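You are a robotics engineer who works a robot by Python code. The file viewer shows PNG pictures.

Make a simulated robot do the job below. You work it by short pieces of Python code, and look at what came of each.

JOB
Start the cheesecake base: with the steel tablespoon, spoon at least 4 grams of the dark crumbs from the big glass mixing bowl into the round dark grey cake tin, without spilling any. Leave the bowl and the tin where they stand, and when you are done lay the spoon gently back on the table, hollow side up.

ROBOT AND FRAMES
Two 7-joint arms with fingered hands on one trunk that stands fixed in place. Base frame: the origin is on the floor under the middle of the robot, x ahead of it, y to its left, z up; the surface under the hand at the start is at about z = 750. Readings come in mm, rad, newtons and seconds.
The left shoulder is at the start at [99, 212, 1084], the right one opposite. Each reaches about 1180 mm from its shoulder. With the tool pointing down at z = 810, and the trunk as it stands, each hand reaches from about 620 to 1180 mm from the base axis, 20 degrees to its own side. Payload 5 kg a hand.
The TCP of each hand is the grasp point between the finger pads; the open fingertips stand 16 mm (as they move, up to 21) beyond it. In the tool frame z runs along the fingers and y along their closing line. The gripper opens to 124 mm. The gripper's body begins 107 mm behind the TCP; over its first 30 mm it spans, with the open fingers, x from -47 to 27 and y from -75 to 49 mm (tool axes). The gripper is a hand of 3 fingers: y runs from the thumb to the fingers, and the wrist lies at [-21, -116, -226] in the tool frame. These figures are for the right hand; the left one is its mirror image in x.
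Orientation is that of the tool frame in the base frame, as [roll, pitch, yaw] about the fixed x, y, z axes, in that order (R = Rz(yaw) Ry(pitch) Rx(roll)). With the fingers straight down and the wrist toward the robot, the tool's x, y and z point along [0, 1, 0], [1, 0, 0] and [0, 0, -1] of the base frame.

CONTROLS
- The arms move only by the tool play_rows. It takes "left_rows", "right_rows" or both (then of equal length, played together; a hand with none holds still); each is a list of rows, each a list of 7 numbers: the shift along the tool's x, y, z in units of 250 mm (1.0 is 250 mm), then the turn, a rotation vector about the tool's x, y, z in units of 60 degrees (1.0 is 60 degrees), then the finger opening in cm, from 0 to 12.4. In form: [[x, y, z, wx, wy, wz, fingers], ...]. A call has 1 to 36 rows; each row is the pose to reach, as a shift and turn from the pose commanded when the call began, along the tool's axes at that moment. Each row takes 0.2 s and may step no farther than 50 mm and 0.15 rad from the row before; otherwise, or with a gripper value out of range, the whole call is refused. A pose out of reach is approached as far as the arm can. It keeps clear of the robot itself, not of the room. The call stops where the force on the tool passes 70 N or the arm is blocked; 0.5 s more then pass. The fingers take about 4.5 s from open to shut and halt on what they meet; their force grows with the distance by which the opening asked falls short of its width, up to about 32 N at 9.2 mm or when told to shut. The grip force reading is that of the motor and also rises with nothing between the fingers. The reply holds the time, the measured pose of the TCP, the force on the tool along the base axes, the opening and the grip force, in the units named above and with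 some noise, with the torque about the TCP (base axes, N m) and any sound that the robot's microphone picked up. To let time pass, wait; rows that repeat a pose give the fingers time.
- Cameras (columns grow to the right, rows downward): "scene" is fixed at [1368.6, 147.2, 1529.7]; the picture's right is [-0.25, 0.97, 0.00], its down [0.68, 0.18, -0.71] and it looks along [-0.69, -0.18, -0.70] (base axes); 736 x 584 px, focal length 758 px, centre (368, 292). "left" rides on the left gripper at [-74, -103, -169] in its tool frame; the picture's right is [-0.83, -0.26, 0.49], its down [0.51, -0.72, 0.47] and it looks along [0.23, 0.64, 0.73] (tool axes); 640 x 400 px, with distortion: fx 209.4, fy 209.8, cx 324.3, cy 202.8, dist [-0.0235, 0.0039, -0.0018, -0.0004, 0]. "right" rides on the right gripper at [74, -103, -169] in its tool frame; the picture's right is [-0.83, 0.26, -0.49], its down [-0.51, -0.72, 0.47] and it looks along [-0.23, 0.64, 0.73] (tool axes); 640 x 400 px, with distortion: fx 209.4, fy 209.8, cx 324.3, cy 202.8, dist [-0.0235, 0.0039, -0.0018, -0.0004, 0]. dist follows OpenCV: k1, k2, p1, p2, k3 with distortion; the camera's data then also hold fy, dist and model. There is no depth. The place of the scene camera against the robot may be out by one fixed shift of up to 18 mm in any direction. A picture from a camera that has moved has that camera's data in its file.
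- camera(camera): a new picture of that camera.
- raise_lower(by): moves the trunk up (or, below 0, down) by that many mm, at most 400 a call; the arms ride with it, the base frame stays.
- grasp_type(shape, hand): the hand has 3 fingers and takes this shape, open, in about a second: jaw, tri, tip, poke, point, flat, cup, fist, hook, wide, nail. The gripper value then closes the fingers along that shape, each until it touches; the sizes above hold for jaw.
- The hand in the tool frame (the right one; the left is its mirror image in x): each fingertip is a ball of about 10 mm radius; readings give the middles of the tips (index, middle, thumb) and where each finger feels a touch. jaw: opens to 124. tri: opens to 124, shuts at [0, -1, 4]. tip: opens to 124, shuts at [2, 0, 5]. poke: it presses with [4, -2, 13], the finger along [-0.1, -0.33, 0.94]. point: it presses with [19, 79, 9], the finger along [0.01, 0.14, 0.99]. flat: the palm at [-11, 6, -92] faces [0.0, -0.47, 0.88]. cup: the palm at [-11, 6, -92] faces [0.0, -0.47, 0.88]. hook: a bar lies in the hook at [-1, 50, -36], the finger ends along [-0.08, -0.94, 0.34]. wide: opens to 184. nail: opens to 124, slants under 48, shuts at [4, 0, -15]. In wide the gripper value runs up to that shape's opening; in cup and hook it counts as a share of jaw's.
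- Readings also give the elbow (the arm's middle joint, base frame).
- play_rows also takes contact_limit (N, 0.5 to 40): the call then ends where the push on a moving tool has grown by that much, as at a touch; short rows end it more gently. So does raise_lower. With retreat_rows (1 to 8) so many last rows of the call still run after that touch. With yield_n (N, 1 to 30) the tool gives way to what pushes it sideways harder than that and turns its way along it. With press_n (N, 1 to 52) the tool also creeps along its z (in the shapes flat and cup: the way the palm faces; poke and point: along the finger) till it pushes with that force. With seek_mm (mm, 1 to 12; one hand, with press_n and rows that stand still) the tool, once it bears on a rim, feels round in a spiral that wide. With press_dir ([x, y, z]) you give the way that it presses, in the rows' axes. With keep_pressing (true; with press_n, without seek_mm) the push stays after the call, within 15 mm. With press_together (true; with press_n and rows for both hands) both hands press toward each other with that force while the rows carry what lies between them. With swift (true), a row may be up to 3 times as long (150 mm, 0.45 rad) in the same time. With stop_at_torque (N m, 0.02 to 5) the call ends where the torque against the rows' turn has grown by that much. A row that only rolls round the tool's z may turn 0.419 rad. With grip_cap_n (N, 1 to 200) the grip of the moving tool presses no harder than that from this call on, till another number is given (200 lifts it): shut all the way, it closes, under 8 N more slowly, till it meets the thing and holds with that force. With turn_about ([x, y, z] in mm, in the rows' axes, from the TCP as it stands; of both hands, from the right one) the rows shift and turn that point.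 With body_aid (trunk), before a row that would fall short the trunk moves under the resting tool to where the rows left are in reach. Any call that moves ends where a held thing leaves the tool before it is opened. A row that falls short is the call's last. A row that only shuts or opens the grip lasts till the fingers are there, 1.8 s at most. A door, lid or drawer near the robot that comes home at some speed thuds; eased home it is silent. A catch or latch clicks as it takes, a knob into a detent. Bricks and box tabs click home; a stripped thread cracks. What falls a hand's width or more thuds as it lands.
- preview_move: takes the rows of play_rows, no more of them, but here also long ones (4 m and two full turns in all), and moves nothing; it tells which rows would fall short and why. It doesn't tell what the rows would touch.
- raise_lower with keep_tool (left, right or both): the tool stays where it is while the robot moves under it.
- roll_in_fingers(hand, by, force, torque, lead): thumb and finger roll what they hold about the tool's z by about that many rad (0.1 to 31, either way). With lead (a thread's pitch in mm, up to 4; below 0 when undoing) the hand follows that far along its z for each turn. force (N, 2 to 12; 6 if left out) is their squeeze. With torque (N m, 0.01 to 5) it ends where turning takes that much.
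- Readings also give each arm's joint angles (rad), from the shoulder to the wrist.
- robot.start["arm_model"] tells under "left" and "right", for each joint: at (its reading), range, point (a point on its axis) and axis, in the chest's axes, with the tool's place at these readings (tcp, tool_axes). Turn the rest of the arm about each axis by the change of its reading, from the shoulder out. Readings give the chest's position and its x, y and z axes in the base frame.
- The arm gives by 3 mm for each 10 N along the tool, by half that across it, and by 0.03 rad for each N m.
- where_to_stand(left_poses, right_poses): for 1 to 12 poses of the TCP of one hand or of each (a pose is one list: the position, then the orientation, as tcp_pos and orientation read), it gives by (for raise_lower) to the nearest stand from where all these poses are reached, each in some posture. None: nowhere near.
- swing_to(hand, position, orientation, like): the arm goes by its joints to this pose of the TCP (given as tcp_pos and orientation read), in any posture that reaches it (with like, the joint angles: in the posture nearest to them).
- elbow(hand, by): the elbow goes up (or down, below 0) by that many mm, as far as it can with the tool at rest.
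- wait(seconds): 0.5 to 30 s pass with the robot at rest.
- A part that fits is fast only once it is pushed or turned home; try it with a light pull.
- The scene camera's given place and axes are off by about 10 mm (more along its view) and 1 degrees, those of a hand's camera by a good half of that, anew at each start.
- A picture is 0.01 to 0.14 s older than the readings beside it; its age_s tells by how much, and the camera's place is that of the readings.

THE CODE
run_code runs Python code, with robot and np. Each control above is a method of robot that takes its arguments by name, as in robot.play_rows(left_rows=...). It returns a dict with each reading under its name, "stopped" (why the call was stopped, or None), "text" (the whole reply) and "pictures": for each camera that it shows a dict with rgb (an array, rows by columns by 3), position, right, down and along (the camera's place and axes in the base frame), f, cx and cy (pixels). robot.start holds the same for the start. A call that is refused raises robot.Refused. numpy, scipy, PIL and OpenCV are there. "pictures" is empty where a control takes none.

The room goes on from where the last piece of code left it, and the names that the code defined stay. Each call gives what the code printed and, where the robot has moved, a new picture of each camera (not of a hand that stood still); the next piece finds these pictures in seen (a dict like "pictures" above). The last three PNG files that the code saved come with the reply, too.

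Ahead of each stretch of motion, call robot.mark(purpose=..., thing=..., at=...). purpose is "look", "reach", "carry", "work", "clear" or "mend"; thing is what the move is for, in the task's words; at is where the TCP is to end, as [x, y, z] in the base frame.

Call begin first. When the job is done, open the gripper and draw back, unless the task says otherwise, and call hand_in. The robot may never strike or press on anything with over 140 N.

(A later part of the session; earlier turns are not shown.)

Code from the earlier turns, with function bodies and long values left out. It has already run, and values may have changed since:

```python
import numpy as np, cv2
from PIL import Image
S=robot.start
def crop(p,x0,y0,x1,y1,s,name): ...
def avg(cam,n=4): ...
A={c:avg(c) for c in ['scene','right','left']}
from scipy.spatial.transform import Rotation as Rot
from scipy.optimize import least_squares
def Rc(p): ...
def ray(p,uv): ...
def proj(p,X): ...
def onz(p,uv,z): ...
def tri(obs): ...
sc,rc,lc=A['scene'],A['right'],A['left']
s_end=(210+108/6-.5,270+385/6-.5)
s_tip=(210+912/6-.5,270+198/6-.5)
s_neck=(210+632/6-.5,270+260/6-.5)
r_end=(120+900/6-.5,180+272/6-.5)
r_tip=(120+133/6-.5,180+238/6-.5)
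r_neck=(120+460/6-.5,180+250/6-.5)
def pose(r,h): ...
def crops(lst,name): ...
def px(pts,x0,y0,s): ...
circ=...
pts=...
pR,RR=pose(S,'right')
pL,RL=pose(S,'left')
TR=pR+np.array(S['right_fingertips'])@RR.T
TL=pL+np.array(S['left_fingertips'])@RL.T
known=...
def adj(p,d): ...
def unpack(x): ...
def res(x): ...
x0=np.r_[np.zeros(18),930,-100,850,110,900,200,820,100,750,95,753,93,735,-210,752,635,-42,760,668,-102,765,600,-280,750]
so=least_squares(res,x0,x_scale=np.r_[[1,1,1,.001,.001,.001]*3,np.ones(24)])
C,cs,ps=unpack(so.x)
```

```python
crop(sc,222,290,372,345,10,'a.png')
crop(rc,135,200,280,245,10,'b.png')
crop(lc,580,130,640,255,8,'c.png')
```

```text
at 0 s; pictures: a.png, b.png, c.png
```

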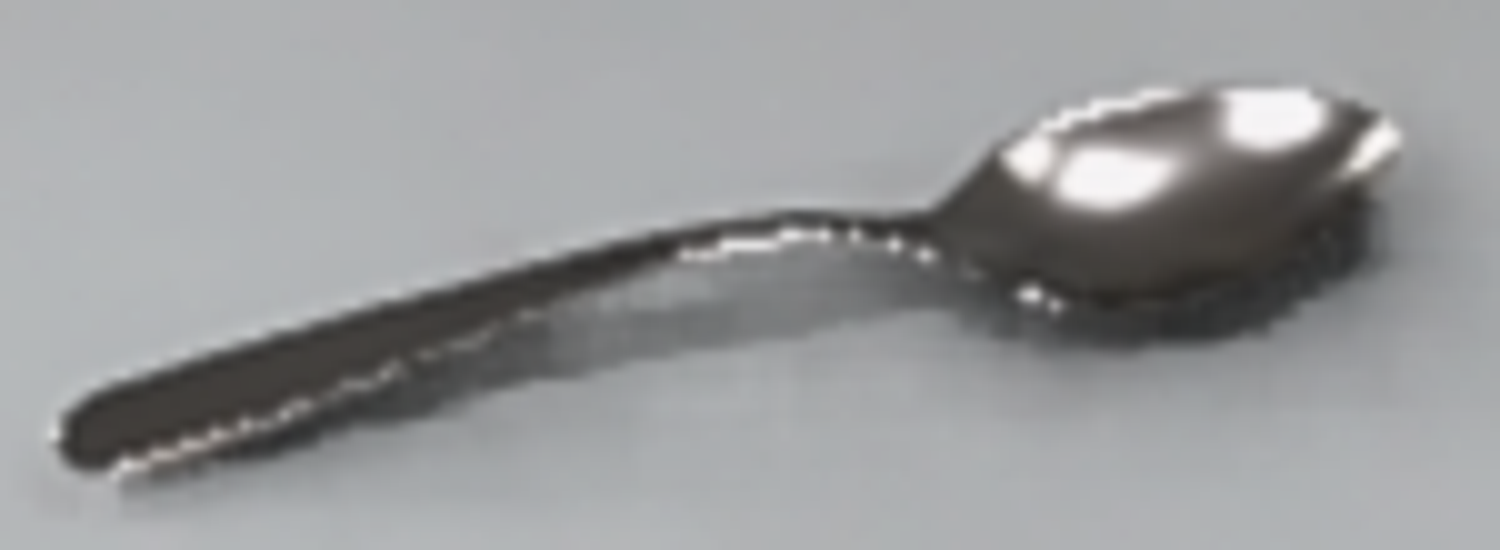

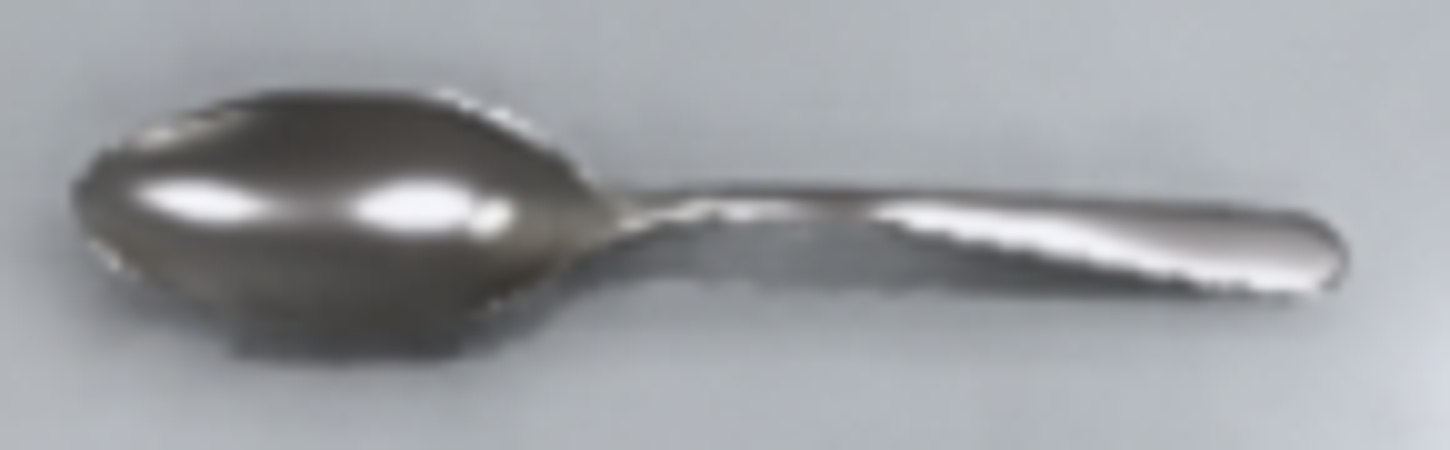

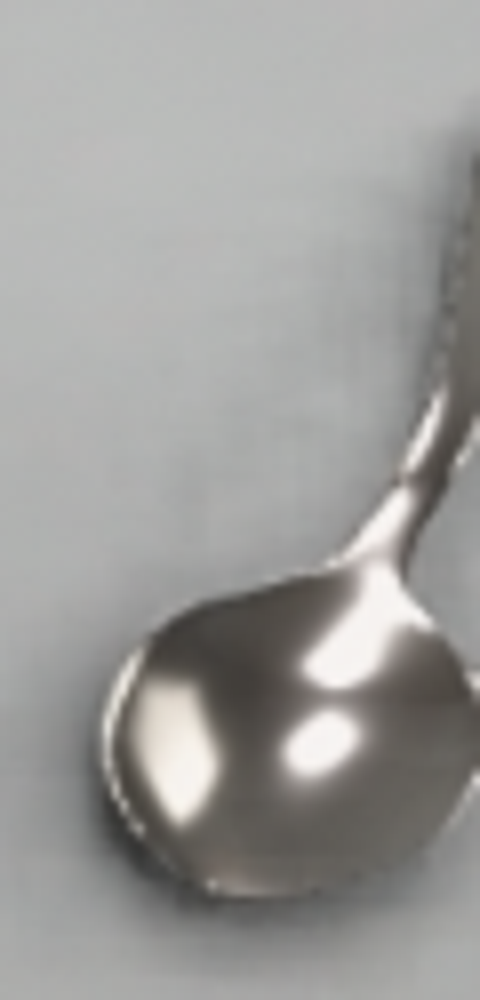

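```python
E=ps['end'].copy();T=ps['tip'].copy()
u=np.r_[(T-E)[:2],0];Ls=np.linalg.norm(u);u/=Ls;nv=np.array([u[1],-u[0],0]);print(Ls,u,nv,np.degrees(np.arctan2(u[1],u[0])))
def onplane(p,uv,X0,n):
    r=ray(p,uv);t=((X0-p['position'])@n)/(r@n);return p['position']+r*t[:,None]
def prof(cam,top,bot,E=E,u=u,nv=nv):
    a=onplane(cam,top,E,nv);b=onplane(cam,bot,E,nv)
    ra=ray(cam,top);rb=ray(cam,bot)
    out=[]
    for s in range(10,195,10):
        za=np.interp(s,(a-E)@u,a[:,2]);zb=np.interp(s,(b-E)@u,b[:,2])
        k=abs(np.mean(ra[:,2]/(ra@nv)))
        out.append((s,(za+zb)/2-749,abs(za-zb)/k))
    return np.array(out)
top=px([(100,392),(200,355),(300,325),(400,297),(500,272),(600,246),(700,222),(800,210),(880,213),(930,208),(1000,145),(1100,100),(1230,83),(1330,92),(1400,130)],222,290,10)
bot=px([(120,480),(220,445),(320,405),(420,366),(520,326),(620,287),(700,262),(800,246),(880,250),(930,263),(1030,305),(1130,308),(1250,272),(1340,200),(1402,140)],222,290,10)
p1=prof(C['scene'],top,bot)
top=px([(1300,208),(1200,202),(1100,196),(1000,192),(900,188),(800,186),(700,188),(620,192),(540,135),(440,92),(320,88),(200,110),(110,150),(72,195)],135,200,10)
bot=px([(1300,297),(1200,290),(1100,272),(1000,252),(900,234),(800,224),(700,224),(620,240),(540,280),(440,322),(320,325),(200,305),(110,268),(72,200)],135,200,10)
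p2=prof(C['right'],top,bot)
print(np.c_[p1,p2[:,1:]].round(1))
# crumb edge
ce={'scene':px([(195,440),(240,385),(295,332),(400,305),(480,298),(580,308),(645,350),(715,440),(745,510),(785,570),(188,530),(195,600),(220,670)],130,330,4),
'right':px([(250,445),(345,400),(440,370),(530,385),(620,415),(730,500),(780,580),(815,660)],200,50,8),
'left':px([(200,540),(280,430),(410,360),(520,325),(640,295),(800,298),(880,355),(900,400),(885,490)],405,35,7)}
B=cs['bowl']
for z in [780,785,790,795,800,805,810]:
    print(z,[np.linalg.norm(onz(C[c],ce[c],z)[:,:2]-B[:2],axis=1).round() for c in ce])
# bowl outer silhouette: min distance to the axis vs z
sil={'right':px([(160,490),(200,590),(270,700),(380,780),(500,830),(600,842),(700,820),(790,775)],200,50,8),'left':px([(190,670),(260,735),(350,770),(480,778),(620,750),(750,685),(860,600)],405,35,7),'scene':px([(350,805),(470,823),(600,803),(700,752)],130,330,4)}
for z in range(750,850,10):
    print(z,[np.linalg.norm(onz(C[c],sil[c],z)[:,:2]-B[:2],axis=1).min().round() for c in sil])
```

```text
195.0448625068477 [-0.505  0.863  0.   ] [0.863 0.505 0.   ] 120.305569103169
[[ 10.    1.   18.1  -0.1  19.9]
 [ 20.    3.4  18.4   0.9  19.3]
 [ 30.    5.5  17.3   2.9  18.2]
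 [ 40.    7.6  16.    5.4  16.6]
 [ 50.    9.6  14.5   8.   14.9]
 [ 60.   11.4  12.6  10.4  12.9]
 [ 70.   13.2  10.7  12.7  11. ]
 [ 80.   15.    9.   14.9   9.2]
 [ 90.   16.2   7.9  16.1   8.1]
 [100.   16.    7.4  16.6   7.2]
 [110.   14.5   7.2  15.5   6.9]
 [120.   11.    8.2  11.9   8.3]
 [130.    8.8  18.8  10.3  17.8]
 [140.    8.1  34.2  10.4  31.4]
 [150.    8.3  40.7   7.8  41.3]
 [160.    7.9  40.9   6.5  42.1]
 [170.    8.2  38.7   4.   39.8]
 [180.    9.6  28.5   2.6  33.4]
 [190.   10.7  12.7   1.2  21.5]]
780 [array([103., 103., 105.,  95.,  90.,  85.,  76.,  67.,  68.,  80.,  94.,  90.,  87.]), array([ 80.,  80.,  94.,  99., 106., 105.,  99.,  98.]), array([ 92., 101., 101., 102., 109., 112., 104.,  98.,  88.])]
785 [array([101., 100., 101.,  91.,  86.,  81.,  73.,  66.,  68.,  81.,  92.,  89.,  88.]), array([79., 75., 87., 92., 99., 99., 94., 95.]), array([ 90.,  96.,  95.,  95., 102., 106., 100.,  95.,  87.])]
790 [array([98., 97., 98., 87., 82., 78., 70., 65., 68., 82., 91., 89., 88.]), array([77., 71., 80., 85., 91., 92., 89., 92.]), array([ 88.,  91.,  88.,  88.,  96., 101.,  96.,  93.,  87.])]
795 [array([96., 94., 94., 84., 78., 74., 67., 64., 68., 83., 90., 88., 89.]), array([76., 67., 74., 77., 84., 86., 84., 90.]), array([86., 86., 82., 82., 89., 96., 93., 91., 87.])]
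800 [array([94., 91., 91., 80., 74., 71., 65., 63., 69., 84., 89., 88., 89.]), array([76., 64., 68., 70., 76., 80., 80., 87.]), array([84., 81., 75., 75., 83., 91., 90., 89., 87.])]
805 [array([92., 88., 87., 76., 70., 67., 62., 62., 69., 85., 88., 88., 90.]), array([76., 61., 62., 63., 69., 74., 76., 86.]), array([83., 77., 69., 68., 77., 86., 87., 87., 88.])]
810 [array([90., 86., 84., 72., 66., 64., 59., 61., 70., 86., 87., 88., 91.]), array([77., 59., 56., 56., 62., 68., 73., 85.]), array([82., 73., 63., 62., 70., 82., 84., 86., 89.])]
750 [np.float64(63.0), np.float64(67.0), np.float64(72.0)]
760 [np.float64(72.0), np.float64(76.0), np.float64(77.0)]
770 [np.float64(82.0), np.float64(84.0), np.float64(82.0)]
780 [np.float64(88.0), np.float64(90.0), np.float64(88.0)]
790 [np.float64(93.0), np.float64(95.0), np.float64(93.0)]
800 [np.float64(97.0), np.float64(98.0), np.float64(98.0)]
810 [np.float64(101.0), np.float64(102.0), np.float64(103.0)]
820 [np.float64(105.0), np.float64(107.0), np.float64(107.0)]
830 [np.float64(111.0), np.float64(113.0), np.float64(112.0)]
840 [np.float64(117.0), np.float64(119.0), np.float64(117.0)]
at 0 s; pictures: none, as the robot has not moved
```

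```python
def ortho(p,z,c=B[:2],half=110,step=1.0):
    g=np.arange(-half,half,step)
    X,Y=np.meshgrid(c[0]-g,c[1]-g,indexing='ij')  # up=+x, left=+y
    Z=np.full(X.shape,z) if np.isscalar(z) else z
    uv=proj(p,np.c_[X.ravel(),Y.ravel(),Z.ravel()]).astype(np.float32).reshape(X.shape+(2,))
    return cv2.remap(np.asarray(p['rgb']).astype(np.uint8),uv[...,0],uv[...,1],cv2.INTER_CUBIC)
rows=[np.hstack([ortho(C[c],float(z),step=.5) for c in ['left','scene','right']]) for z in [775,785,795]]
Image.fromarray(np.vstack(rows)).save('a.png')
```

```text
at 0 s; pictures: a.png
```

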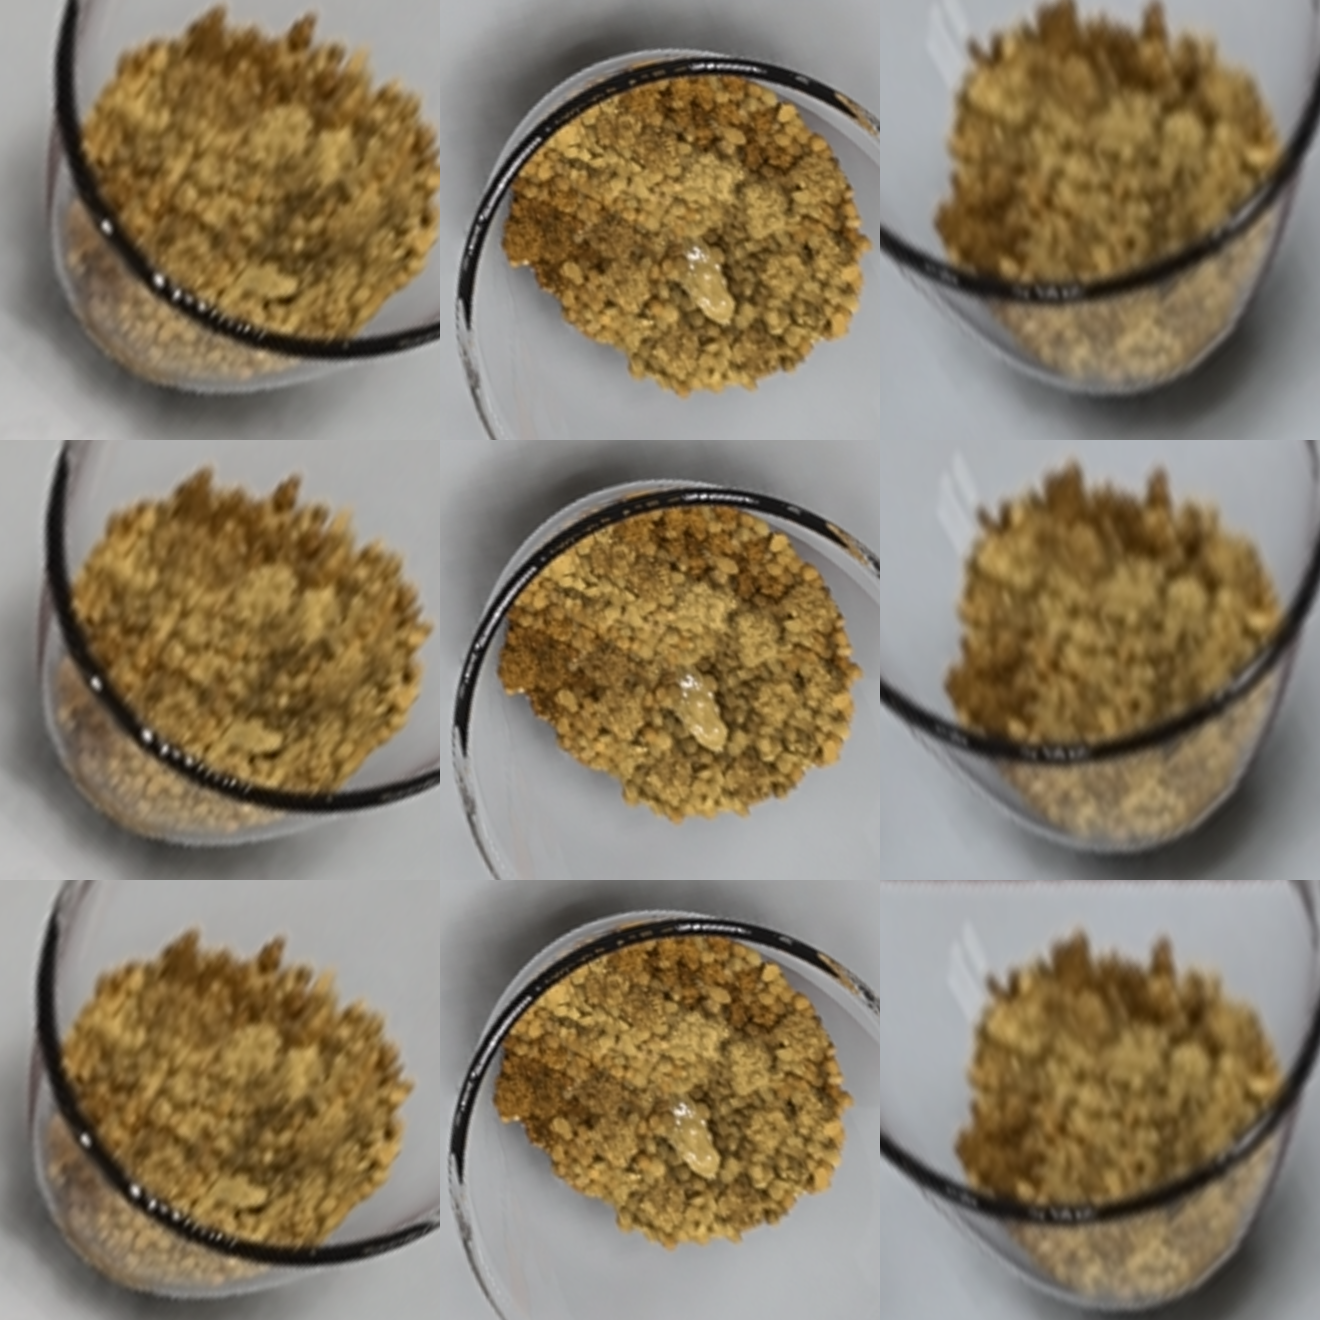

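```python
from scipy.ndimage import gaussian_filter as gf
def sweep(cams,zs=np.arange(760,820,2.),win=9,pairs=None):
    sc_=[]
    for z in zs:
        O=[ortho(c,float(z)).astype(float) for c in cams]
        M=[gf(((o[...,0]-o[...,2])>35).astype(float),1)>.8 for o in O]
        F=[]
        for o,m in zip(O,M):
            f=np.dstack([np.log(gf(o[...,1],1.3)+5),5*(np.log(gf(o[...,0],1.3)+5)-np.log(gf(o[...,1],1.3)+5))])
            F.append(f)
        tot=0;cnt=0
        for i in range(len(O)):
            for j in range(i):
                m=(M[i]&M[j]).astype(float);w=gf(m,win)+1e-6
                num=0;va=0;vb=0
                for k in range(2):
                    a=F[i][...,k];b=F[j][...,k];ma=gf(a*m,win)/w;mb=gf(b*m,win)/w
                    num=num+gf(a*b*m,win)/w-ma*mb;va=va+gf(a*a*m,win)/w-ma**2;vb=vb+gf(b*b*m,win)/w-mb**2
                tot=tot+num/np.sqrt(np.maximum(va*vb,1e-8))*np.clip(w*1.5,0,1);cnt+=1
        sc_.append(tot/cnt)
    sc_=np.array(sc_);return zs[sc_.argmax(0)],sc_.max(0)
H,Q=sweep([C['left'],C['scene'],C['right']])
idx=np.arange(30,200,10)
print('y',(B[1]+110-idx).round())
for i in idx: print(round(B[0]+110-i),' '.join('%4d'%H[i,j] if Q[i,j]>.3 else '   .' for j in idx))
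```

```text
y [   1.   -9.  -19.  -29.  -39.  -49.  -59.  -69.  -79.  -89.  -99. -109. -119. -129. -139. -149. -159.]
1015    .    .    .    .    .    .  790  788  788  786  786  788    .    .    .    .    .
1005    .    .    .    .  790  790  790  788  788  788  786  788  788  786  786    .    .
995    .    .    .  786  790  790  790  788  788  788  786  786  788  788  786  786    .
985    .    .  786  786  786  788  790  788  788  788  790  788  788  788  788  788    .
975    .    .  788  786  786  788  788  788  788  792  792  792  790  790  790  792    .
965    .    .  782  786  786  782  790  790  792  792  792  792  792  792  792  794  794
955    .    .  780  780  782  782  780  780  792  790  792  794  794  794  794  794  796
945    .    .    .  774  774  780  780  780  780  818  788  794  794  794  794  794  798
935    .    .    .  774  772  794  778  778  778  778  778  778  796  794  794    .    .
925    .  776    .    .  772  794  782  780    .    .  778  778  796  794  794    .    .
915    .  776  774    .    .  784  784    .    .    .  770    .    .  794  794    .    .
905    .    .    .  774  770  784  784    .    .  770    .    .    .  784    .    .    .
895    .    .    .  770  770  772  784  786    .    .    .    .    .  782    .    .    .
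885    .    .    .    .  772  774  774  766    .    .    .    .    .  780  778    .    .
875    .    .    .    .    .  774  772  766    .    .  788  788    .    .    .    .    .
865    .    .    .    .    .    .    .    .  782  782  788  788    .    .    .    .    .
855    .    .    .    .    .    .    .    .    .    .    .    .    .    .    .    .    .
at 0 s; pictures: none, as the robot has not moved
```

```python
from scipy.spatial.transform import Slerp
ZT=749.0
def Rspoon(yaw,pitch=0,roll=0):
    # spoon frame: x to the tip, z up out of the hollow, y = z cross x ; pitch>0 tip down; roll<0 top leans to +y(spoon)
    return Rot.from_euler('ZYX',[yaw,pitch,roll],degrees=True).as_matrix()
LEAN=8
def Rst(l):  # tool axes in the spoon frame
    l=np.radians(l);x=np.array([np.cos(l),0,np.sin(l)]);y=np.array([0,-1.,0]);return np.c_[x,y,np.cross(x,y)]
cmd={'p':pR.copy(),'R':RR.copy(),'g':12.4}
def torows(poses,base=None):
    p0,R0=(cmd['p'],cmd['R']) if base is None else base
    return [[*map(float,R0.T@(p-p0)/250),*map(float,Rot.from_matrix(R0.T@R).as_rotvec()/(np.pi/3)),float(g)] for p,R,g in poses]
def show(r):
    print({k:r[k] for k in r if k.startswith('right_') or k in('t','stopped','chest position')})
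    extra=[l for l in r['text'].split('\n') if not l.startswith(('left_','right_','t:','chest','trunk'))]
    print(extra)
def play(poses,**kw):
    global last
    r=robot.play_rows(right_rows=torows(poses),**kw);last=r
    if r['stopped'] or 'press_n' in kw:
        cmd['p'],cmd['R']=pose(r,'right')
    else: cmd['p'],cmd['R']=poses[-1][0].copy(),poses[-1][1].copy()
    cmd['g']=poses[-1][2]
    show(r);return r
def mj(t): return t**3*(10-15*t+6*t*t)
def ease(t): return (1-np.cos(np.pi*t))/2
def line(p1,R1,g1,n,start=None,f=ease):
    p0,R0,g0=(cmd['p'],cmd['R'],cmd['g']) if start is None else start
    rv=Rot.from_matrix(R0.T@R1).as_rotvec()
    return [(p0+(p1-p0)*f(t),R0@Rot.from_rotvec(rv*f(t)).as_matrix(),g1) for t in np.arange(1,n+1)/n]
yaw0=np.degrees(np.arctan2(u[1],u[0]))
SG=72
Rg=Rspoon(yaw0)@Rst(LEAN)
pg=np.r_[(E+u*SG)[:2],ZT+18]
tcp_s=np.array([-(195-SG),0,7.])  # TCP from the spoon's tip, in the spoon frame
def from_tip(tip,yaw,pitch,roll=0,g=0):
    Rs=Rspoon(yaw,pitch,roll);return (np.array(tip,float)+Rs@tcp_s,Rs@Rst(LEAN),g)
plan=[(pg+[0,0,45],Rg,3),(pg,Rg,3),(pg+[0,0,130],Rg,3),from_tip([960,-110,870],92,40),from_tip([960,-110,790],92,45),from_tip([958,-50,772],92,30),from_tip([950,-20,880],95,0),from_tip([860,240,870],105,0),from_tip([865,225,785],108,62,-45)]
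print(robot.preview_move(right_rows=torows(plan))['text'])
for p,R,g in plan: print(p.round(),'wrist',(p+R@[-21,-116,-226]).round(),'cam',(p+R@[74,-103,-169]).round())
print('ramekin',onz(C['scene'],(115,235),750),'jug',onz(C['scene'],(15,330),750),'edge',onz(C['scene'],[(100,174),(700,280)],750))
```

```text
every row is in reach
right fingertips at the last pose, as now bent (base frame): [[914.0, 233.0, 910.0], [922.0, 221.0, 931.0], [846.0, 113.0, 871.0]]
[ 691. -143.  812.] wrist [ 618. -247. 1033.] cam [ 577. -152.  990.]
[ 691. -143.  767.] wrist [ 618. -247.  988.] cam [ 577. -152.  945.]
[ 691. -143.  897.] wrist [ 618. -247. 1118.] cam [ 577. -152. 1075.]
[ 963. -200.  954.] wrist [ 844. -102. 1157.] cam [ 855.  -51. 1059.]
[ 963. -192.  882.] wrist [ 843.  -77. 1075.] cam [854. -35. 972.]
[ 962. -153.  840.] wrist [ 843.  -92. 1057.] cam [854. -25. 969.]
[ 961. -143.  887.] wrist [ 850. -205. 1108.] cam [ 854. -102. 1065.]
[892. 121. 877.] wrist [ 793.   41. 1098.] cam [ 779.  143. 1055.]
[877. 173. 896.] wrist [638. 138. 977.] cam [666. 178. 877.]
ramekin [[ 573.861 -461.268  750.   ]] jug [[ 798.514 -496.061  750.   ]] edge [[ 429.738 -567.486  750.   ]
 [ 437.93   443.739  750.   ]]
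at 0 s; pictures: scene
```

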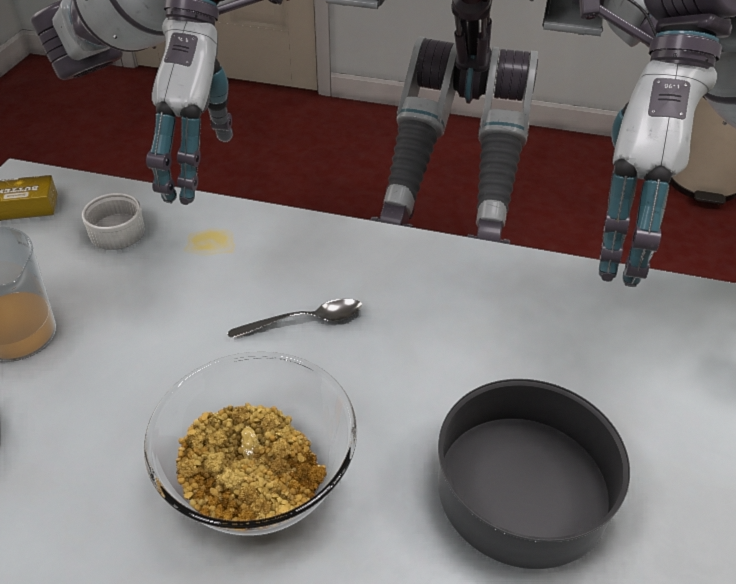

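```python
robot.mark(purpose='reach',thing='steel tablespoon',at=[float(v) for v in pg])
r=play(line(pg+[0,0,32],Rg,3.0,16))
A1={c:avg(c) for c in ['scene','right']};S1=robot.camera(camera='left');A1['left']=S1['pictures']['left']
crop(A1['right'],0,0,640,400,2,'a.png')
crop(A1['scene'],190,200,390,360,6,'b.png')
```

```text
{'stopped': None, 't': 3.6, 'right_tcp_pos': [692.2, -143.6, 798.3], 'right_orientation': [3.137, -0.143, 2.102], 'right_contact_force': [-0.1, -0.1, -0.2], 'right_torque': [-0.01, -0.01, 0.0], 'right_opening': 29.9, 'right_grasp_force': 0.1, 'right_shape': 'jaw', 'right_fingertips': [[8.4, 25.0, 5.4], [-16.3, 25.3, 4.9], [0.4, -26.2, 4.1]], 'right_joint angles': [1.375, 0.852, -0.688, 2.089, -2.079, 1.321, -2.709], 'right_elbow': [346.9, -555.0, 858.4], 'chest position': [83.6, -0.5, 1096.4]}
["right joints allow a turn about the tool's z of: [5.76, -0.175]"]
at 4 s; pictures: scene, right, a.png, b.png
```

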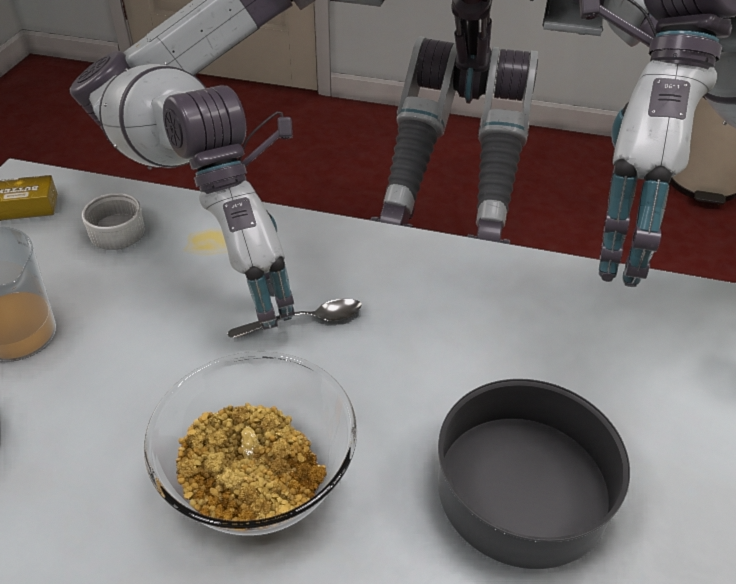

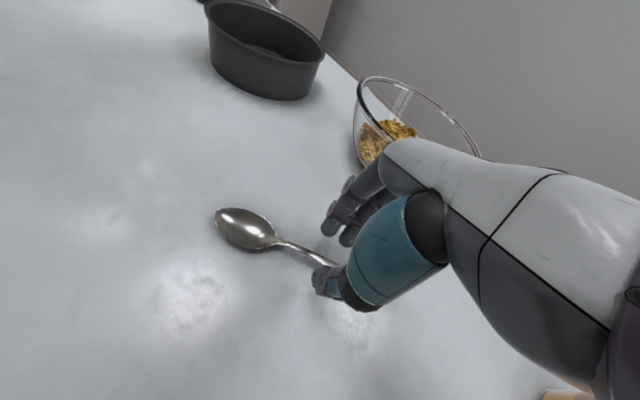

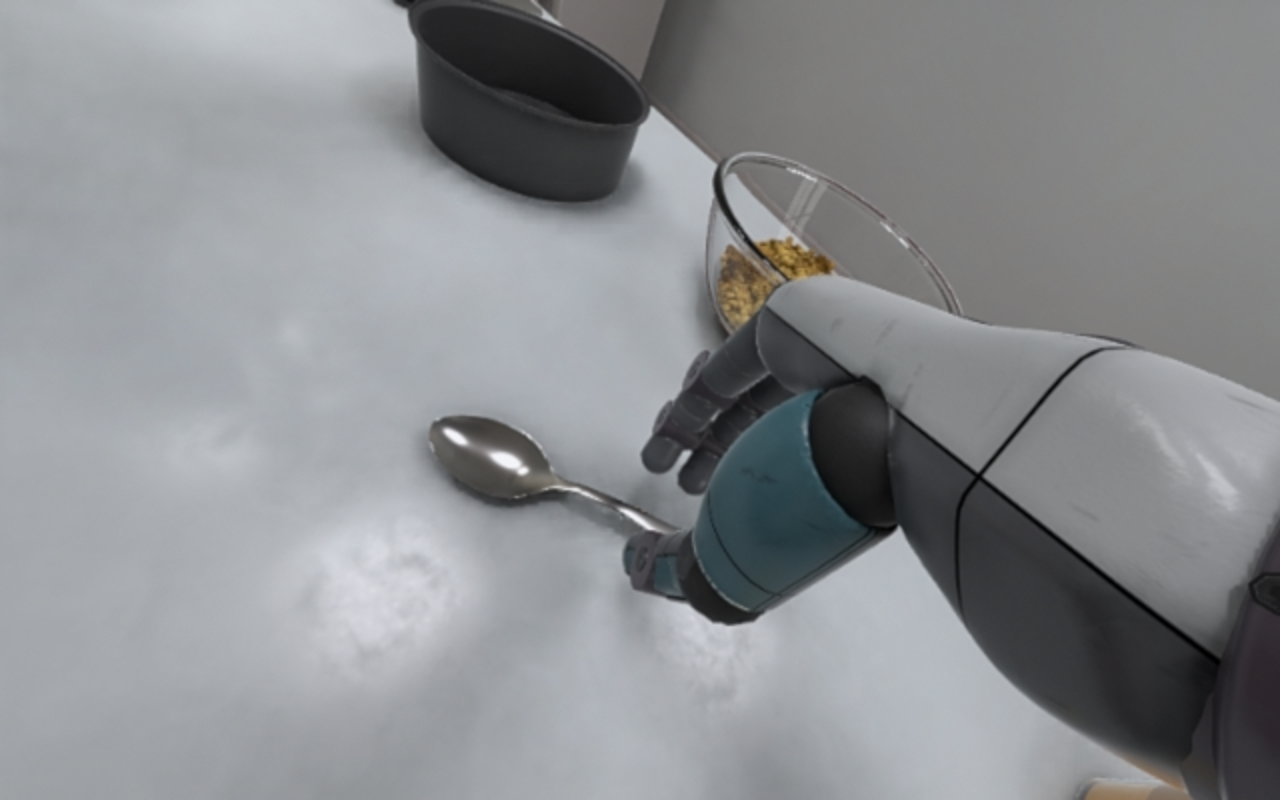

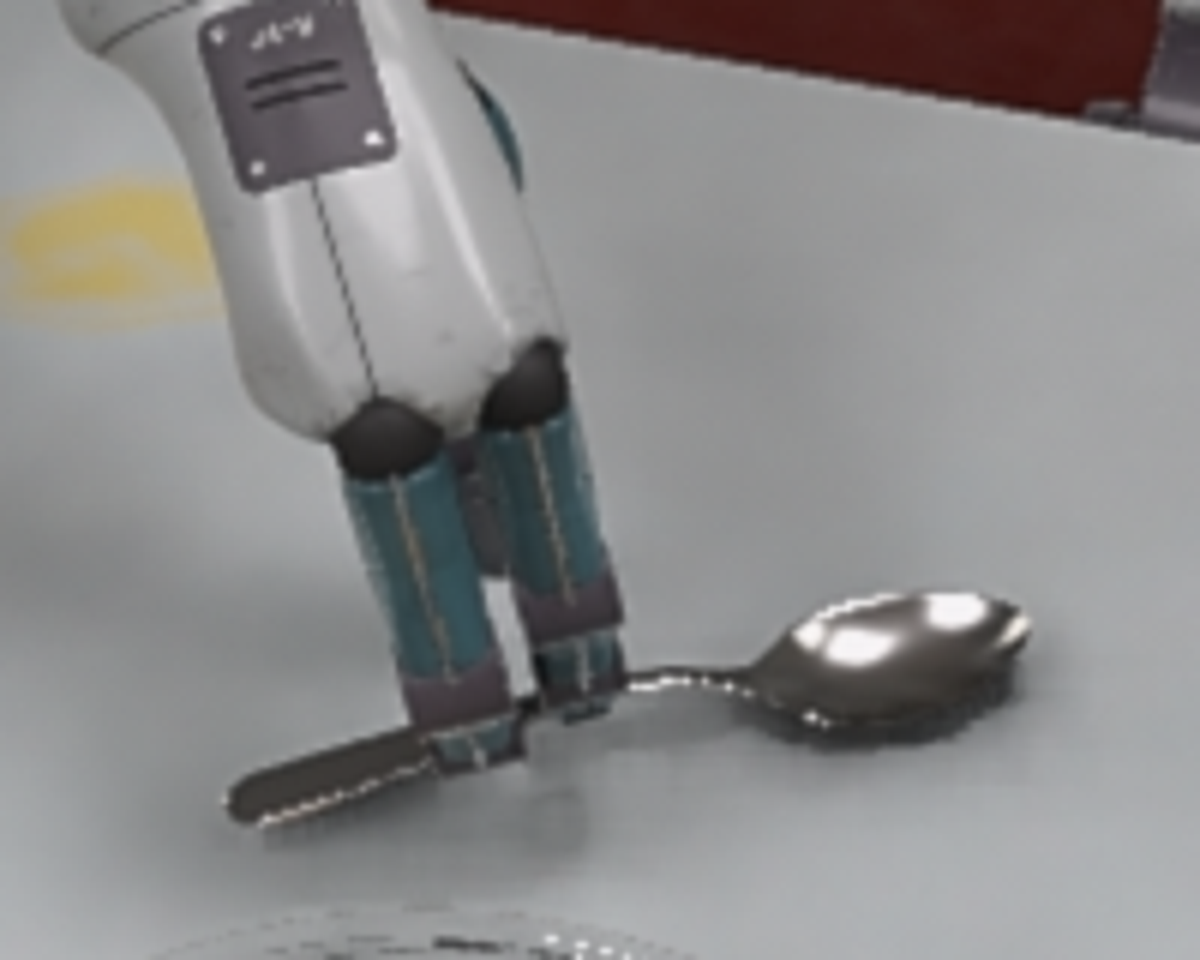

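```python
crop(A1['right'],200,180,380,310,7,'a.png')
crop(A1['right'],190,0,490,180,5,'b.png')
crop(A1['left'],520,0,640,260,4,'c.png')
```

```text
at 4 s; pictures: a.png, b.png, c.png
```

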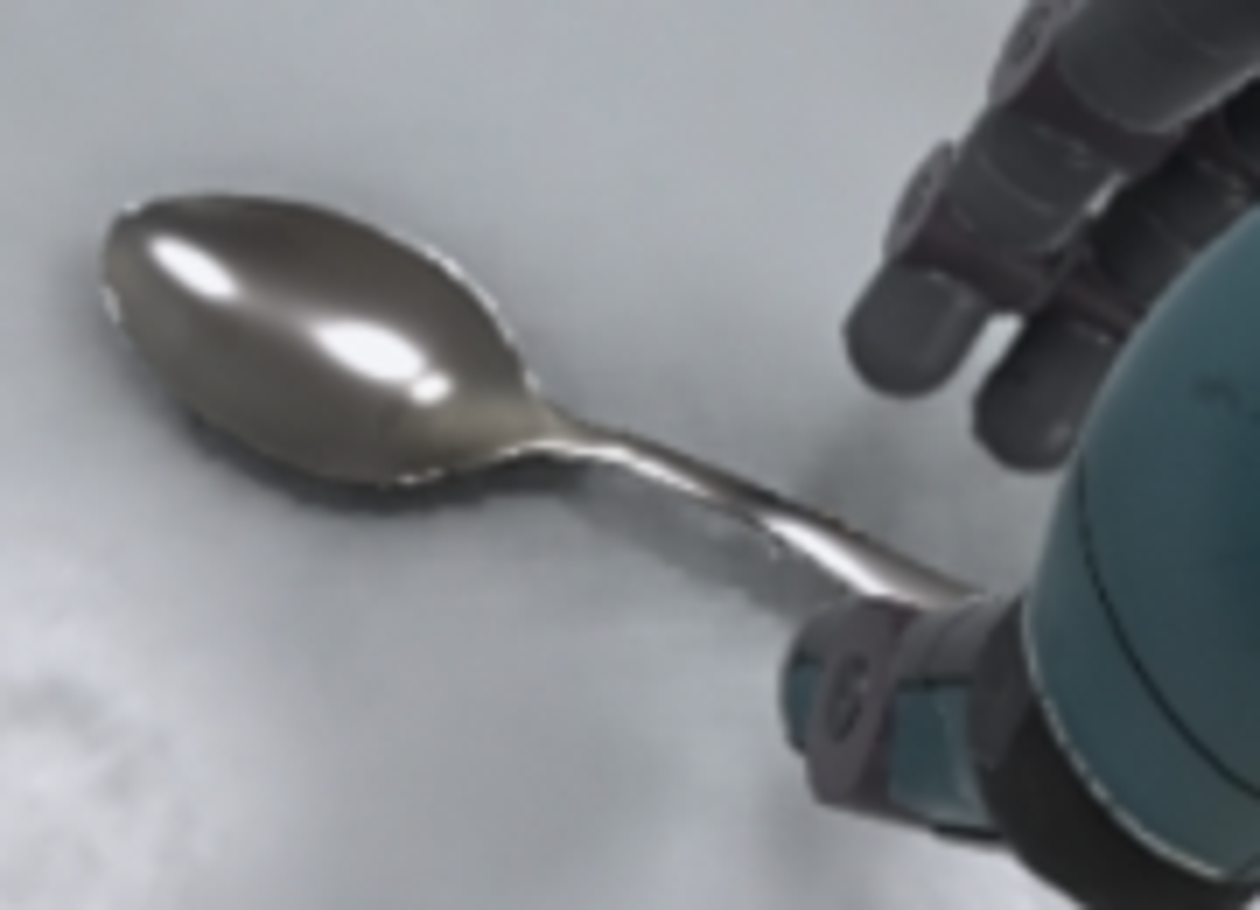

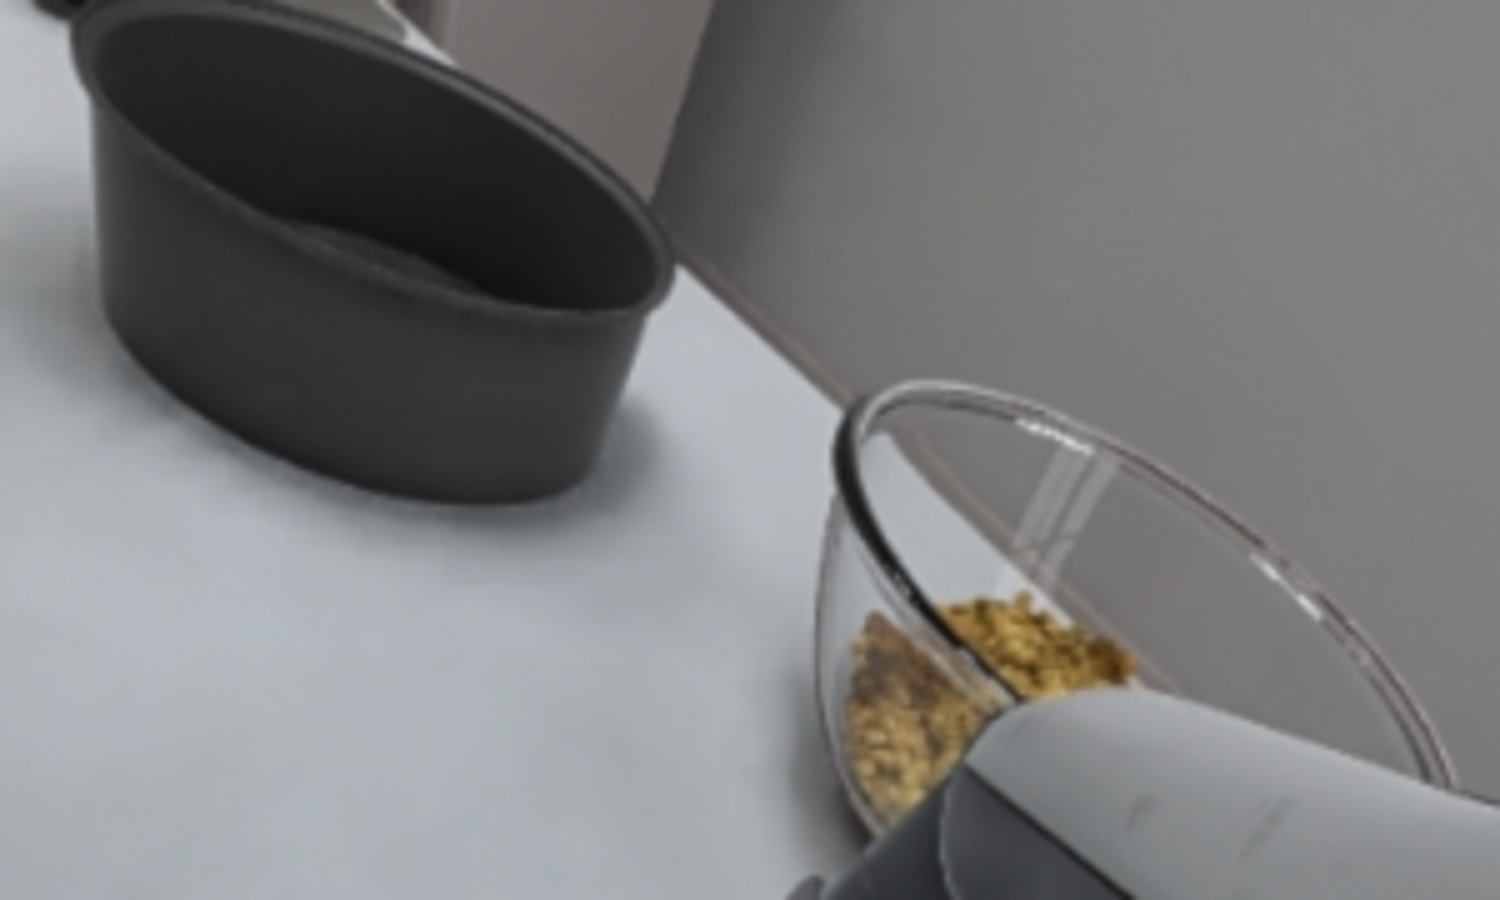

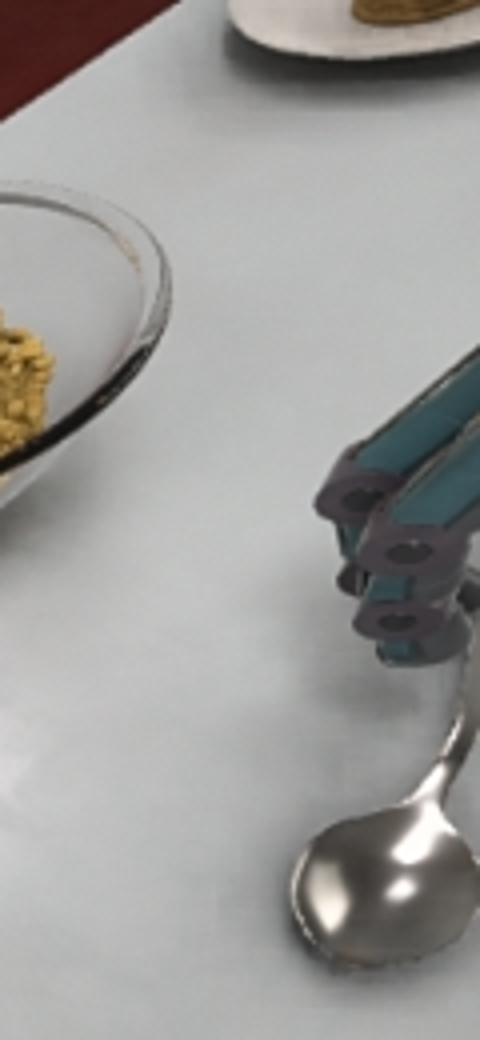

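```python
def adjc(p,d):  # correction in the camera's own frame
    q=dict(p);R0=Rc(p);R=R0@Rot.from_rotvec(d[3:6]).as_matrix()
    q['position']=np.array(p['position'])+R0@d[:3];q['right'],q['down'],q['along']=R.T;return q
V={'scene':(A['scene'],0),'right':(A['right'],1),'left':(A['left'],2),'r1':(A1['right'],1)}
circ['bowl']['r1']=px([(833,455),(860,397),(930,380),(1050,408),(1200,492),(1340,610),(1440,750),(960,665),(880,575)],190,0,5)
circ['tinrim']['r1']=px([(72,40),(330,18),(480,80),(620,180),(678,265),(570,322),(400,280),(220,195),(100,100)],190,0,5)
circ['tinbot']['r1']=px([(120,345),(200,412),(330,478),(490,506),(570,490)],190,0,5)
pts['tip']['r1']=px([(112,222)],200,180,7)[0]
pts['neck']['r1']=px([(560,430)],200,180,7)[0]
p1_,R1_=pose(S1,'right') if 'right_tcp_pos' in S1 else pose(last,'right')
T1=p1_+np.array(last['right_fingertips'])@R1_.T
known+= [('r1',T1[0],px([(900,338)],200,180,7)[0],.6),('r1',T1[1],px([(1028,418)],200,180,7)[0],.6),('r1',T1[2],px([(845,695)],200,180,7)[0],1.2),
 ('scene',T1[0],px([(578,675)],190,200,6)[0],1),('scene',T1[1],px([(482,728)],190,200,6)[0],1),('right',TR[0],np.array([678/2-.5,394/2-.5]),1),('right',TR[2],np.array([610/2-.5,666/2-.5]),2)]
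circ['bowl']['scene']=np.delete(circ['bowl']['scene'],6,0)
def unpack(x):
    C={c:adjc(p,x[6*i:6*i+6]) for c,(p,i) in V.items()}
    y=x[18:]
    cs={'bowl':y[0:4],'tinrim':y[4:8],'tinbot':np.r_[y[4:6],y[8],y[9]],'tinin':np.r_[y[4:6],y[10],y[11]]}
    ps={k:y[12+3*i:15+3*i] for i,k in enumerate(pts)}
    return C,cs,ps
so=least_squares(res,x0,x_scale=np.r_[[1,1,1,.001,.001,.001]*3,np.ones(24)],loss='soft_l1')
C,cs,ps=unpack(so.x);print(so.x[:18].reshape(3,6),cs,ps,so.cost,len(so.fun));print(so.fun[-50:])
DC={'scene':so.x[0:6],'right':so.x[6:12],'left':so.x[12:18]}
E=ps['end'].copy();T=ps['tip'].copy()
u=np.r_[(T-E)[:2],0];Ls=np.linalg.norm(u);u/=Ls;nv=np.array([u[1],-u[0],0]);print(Ls,np.degrees(np.arctan2(u[1],u[0])),E+u*SG)
top=px([(985,595),(900,555),(800,508),(700,462),(630,432),(570,418),(535,385),(480,285),(400,232),(300,202),(200,192),(130,205)],200,180,7)
bot=px([(930,630),(850,592),(780,552),(700,503),(620,467),(560,458),(520,455),(440,477),(360,482),(260,452),(170,380),(105,295)],200,180,7)
print(prof(C['r1'],top,bot,E,u,nv).round(1))
```

```text
[[ 12.123   0.616 -15.051   0.006   0.003  -0.004]
 [ -0.172  -5.282   4.77   -0.008  -0.009  -0.001]
 [ -0.96   -2.477   7.006   0.008   0.001   0.011]] {'bowl': array([937.941, -79.336, 850.606, 115.49 ]), 'tinrim': array([869.03 , 222.074, 823.347, 105.256]), 'tinbot': array([869.03 , 222.074, 751.599,  99.562]), 'tinin': array([869.03 , 222.074, 752.426,  98.355])} {'end': array([ 731.007, -205.144,  753.513]), 'tip': array([634.431, -36.485, 764.588]), 'neck': array([670.051, -98.377, 763.737]), 'stain': array([ 548.6  , -307.605,  751.585])} 46.50236324201873 198
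[ 0.644 -0.276 -0.117 -0.366 -0.158 -0.095  0.064  0.309 -1.569 -0.589  0.418 -2.734 -0.819  1.779 -1.422 -0.481  0.688 -1.779  0.08   0.618 -0.1
  0.64  -0.041  1.257  0.536  0.557  0.719  0.05  -0.176 -0.409  0.271  1.575 -0.759  0.318  1.279  2.071 -0.226  1.379 -0.588  0.087  1.332 -1.444
 -2.307 -1.198 -0.096 -0.039  0.713  0.799 -0.027 -0.086]
194.35232196406216 119.79570212894262 [ 695.229 -142.662  753.513]
[[ 10.   15.9  10. ]
 [ 20.   15.9  10. ]
 [ 30.   15.9  10. ]
 [ 40.   15.9  10. ]
 [ 50.   15.9  10. ]
 [ 60.   16.1  10. ]
 [ 70.   16.6   9.7]
 [ 80.   17.7   8.8]
 [ 90.   19.    7.5]
 [100.   20.    6.5]
 [110.   19.6   6.3]
 [120.   14.7   7.6]
 [130.   11.6  18.7]
 [140.   11.   36.1]
 [150.    6.4  44.1]
 [160.    3.8  45.1]
 [170.    1.   43.5]
 [180.    1.6  36.1]
 [190.    2.5  23.1]]
at 4 s; pictures: none, as the robot has not moved
```

```python
yaw0=np.degrees(np.arctan2(u[1],u[0]));Rg=Rspoon(yaw0)@Rst(LEAN)
SG=72
pg=np.r_[(E+u*SG)[:2],768.5]
robot.mark(purpose='reach',thing='steel tablespoon',at=[float(v) for v in pg])
p0=cmd['p'].copy();poses=[]
for z,f in zip([796,790,783,777.5,774,772,770.5,769.3,768.2,767.2,766.2,765.2,764.5],[.2,.55,.85]+[1]*10):
    poses.append((np.r_[p0[:2]+(pg[:2]-p0[:2])*f,z],Rg,3.0))
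r=play(poses,contact_limit=2.0)
```

```text
{'stopped': "stopped in row 11 (right hand): the force on the tool changed by as much as was asked; the commanded pose now lies on the row's line, as far along as the tool got", 't': 6.4, 'right_tcp_pos': [696.5, -142.9, 769.2], 'right_orientation': [3.136, -0.144, 2.093], 'right_contact_force': [0.9, 0.3, 0.1], 'right_torque': [0.01, -0.01, 0.02], 'right_opening': 30.2, 'right_grasp_force': 0.1, 'right_shape': 'jaw', 'right_fingertips': [[8.4, 25.0, 5.4], [-16.3, 25.3, 4.9], [0.4, -26.2, 4.1]], 'right_touch': [None, [-21.9, 21.0, 15.6], None], 'right_joint angles': [1.337, 0.848, -0.707, 2.07, -2.119, 1.276, -2.716], 'right_elbow': [334.2, -557.2, 847.6], 'chest position': [83.5, -0.5, 1096.4]}
["right joints allow a turn about the tool's z of: [5.76, -0.175]", "stopped in row 11 (right hand): the force on the tool changed by as much as was asked; the commanded pose now lies on the row's line, as far along as the tool got"]
at 6 s; pictures: scene, right
```

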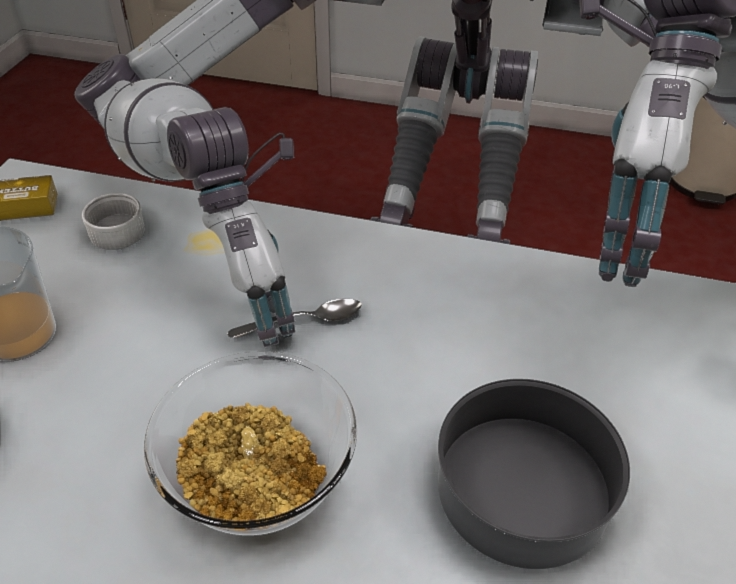

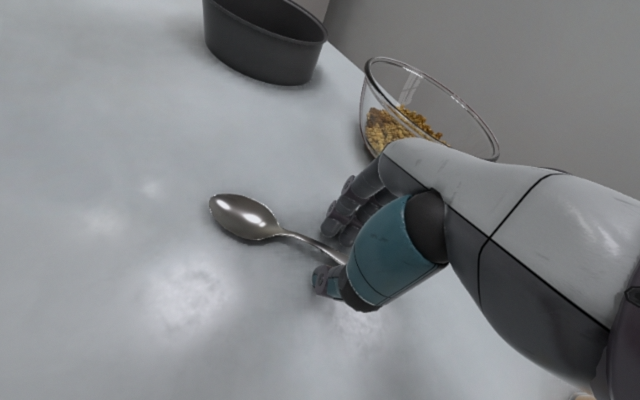

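```python
A2={c:avg(c) for c in ['right','left','scene']}
crop(A2['right'],200,180,380,310,7,'a.png')
crop(A2['scene'],210,280,380,370,7,'b.png')
crop(A2['left'],570,110,640,255,7,'c.png')
```

```text
at 6 s; pictures: a.png, b.png, c.png
```

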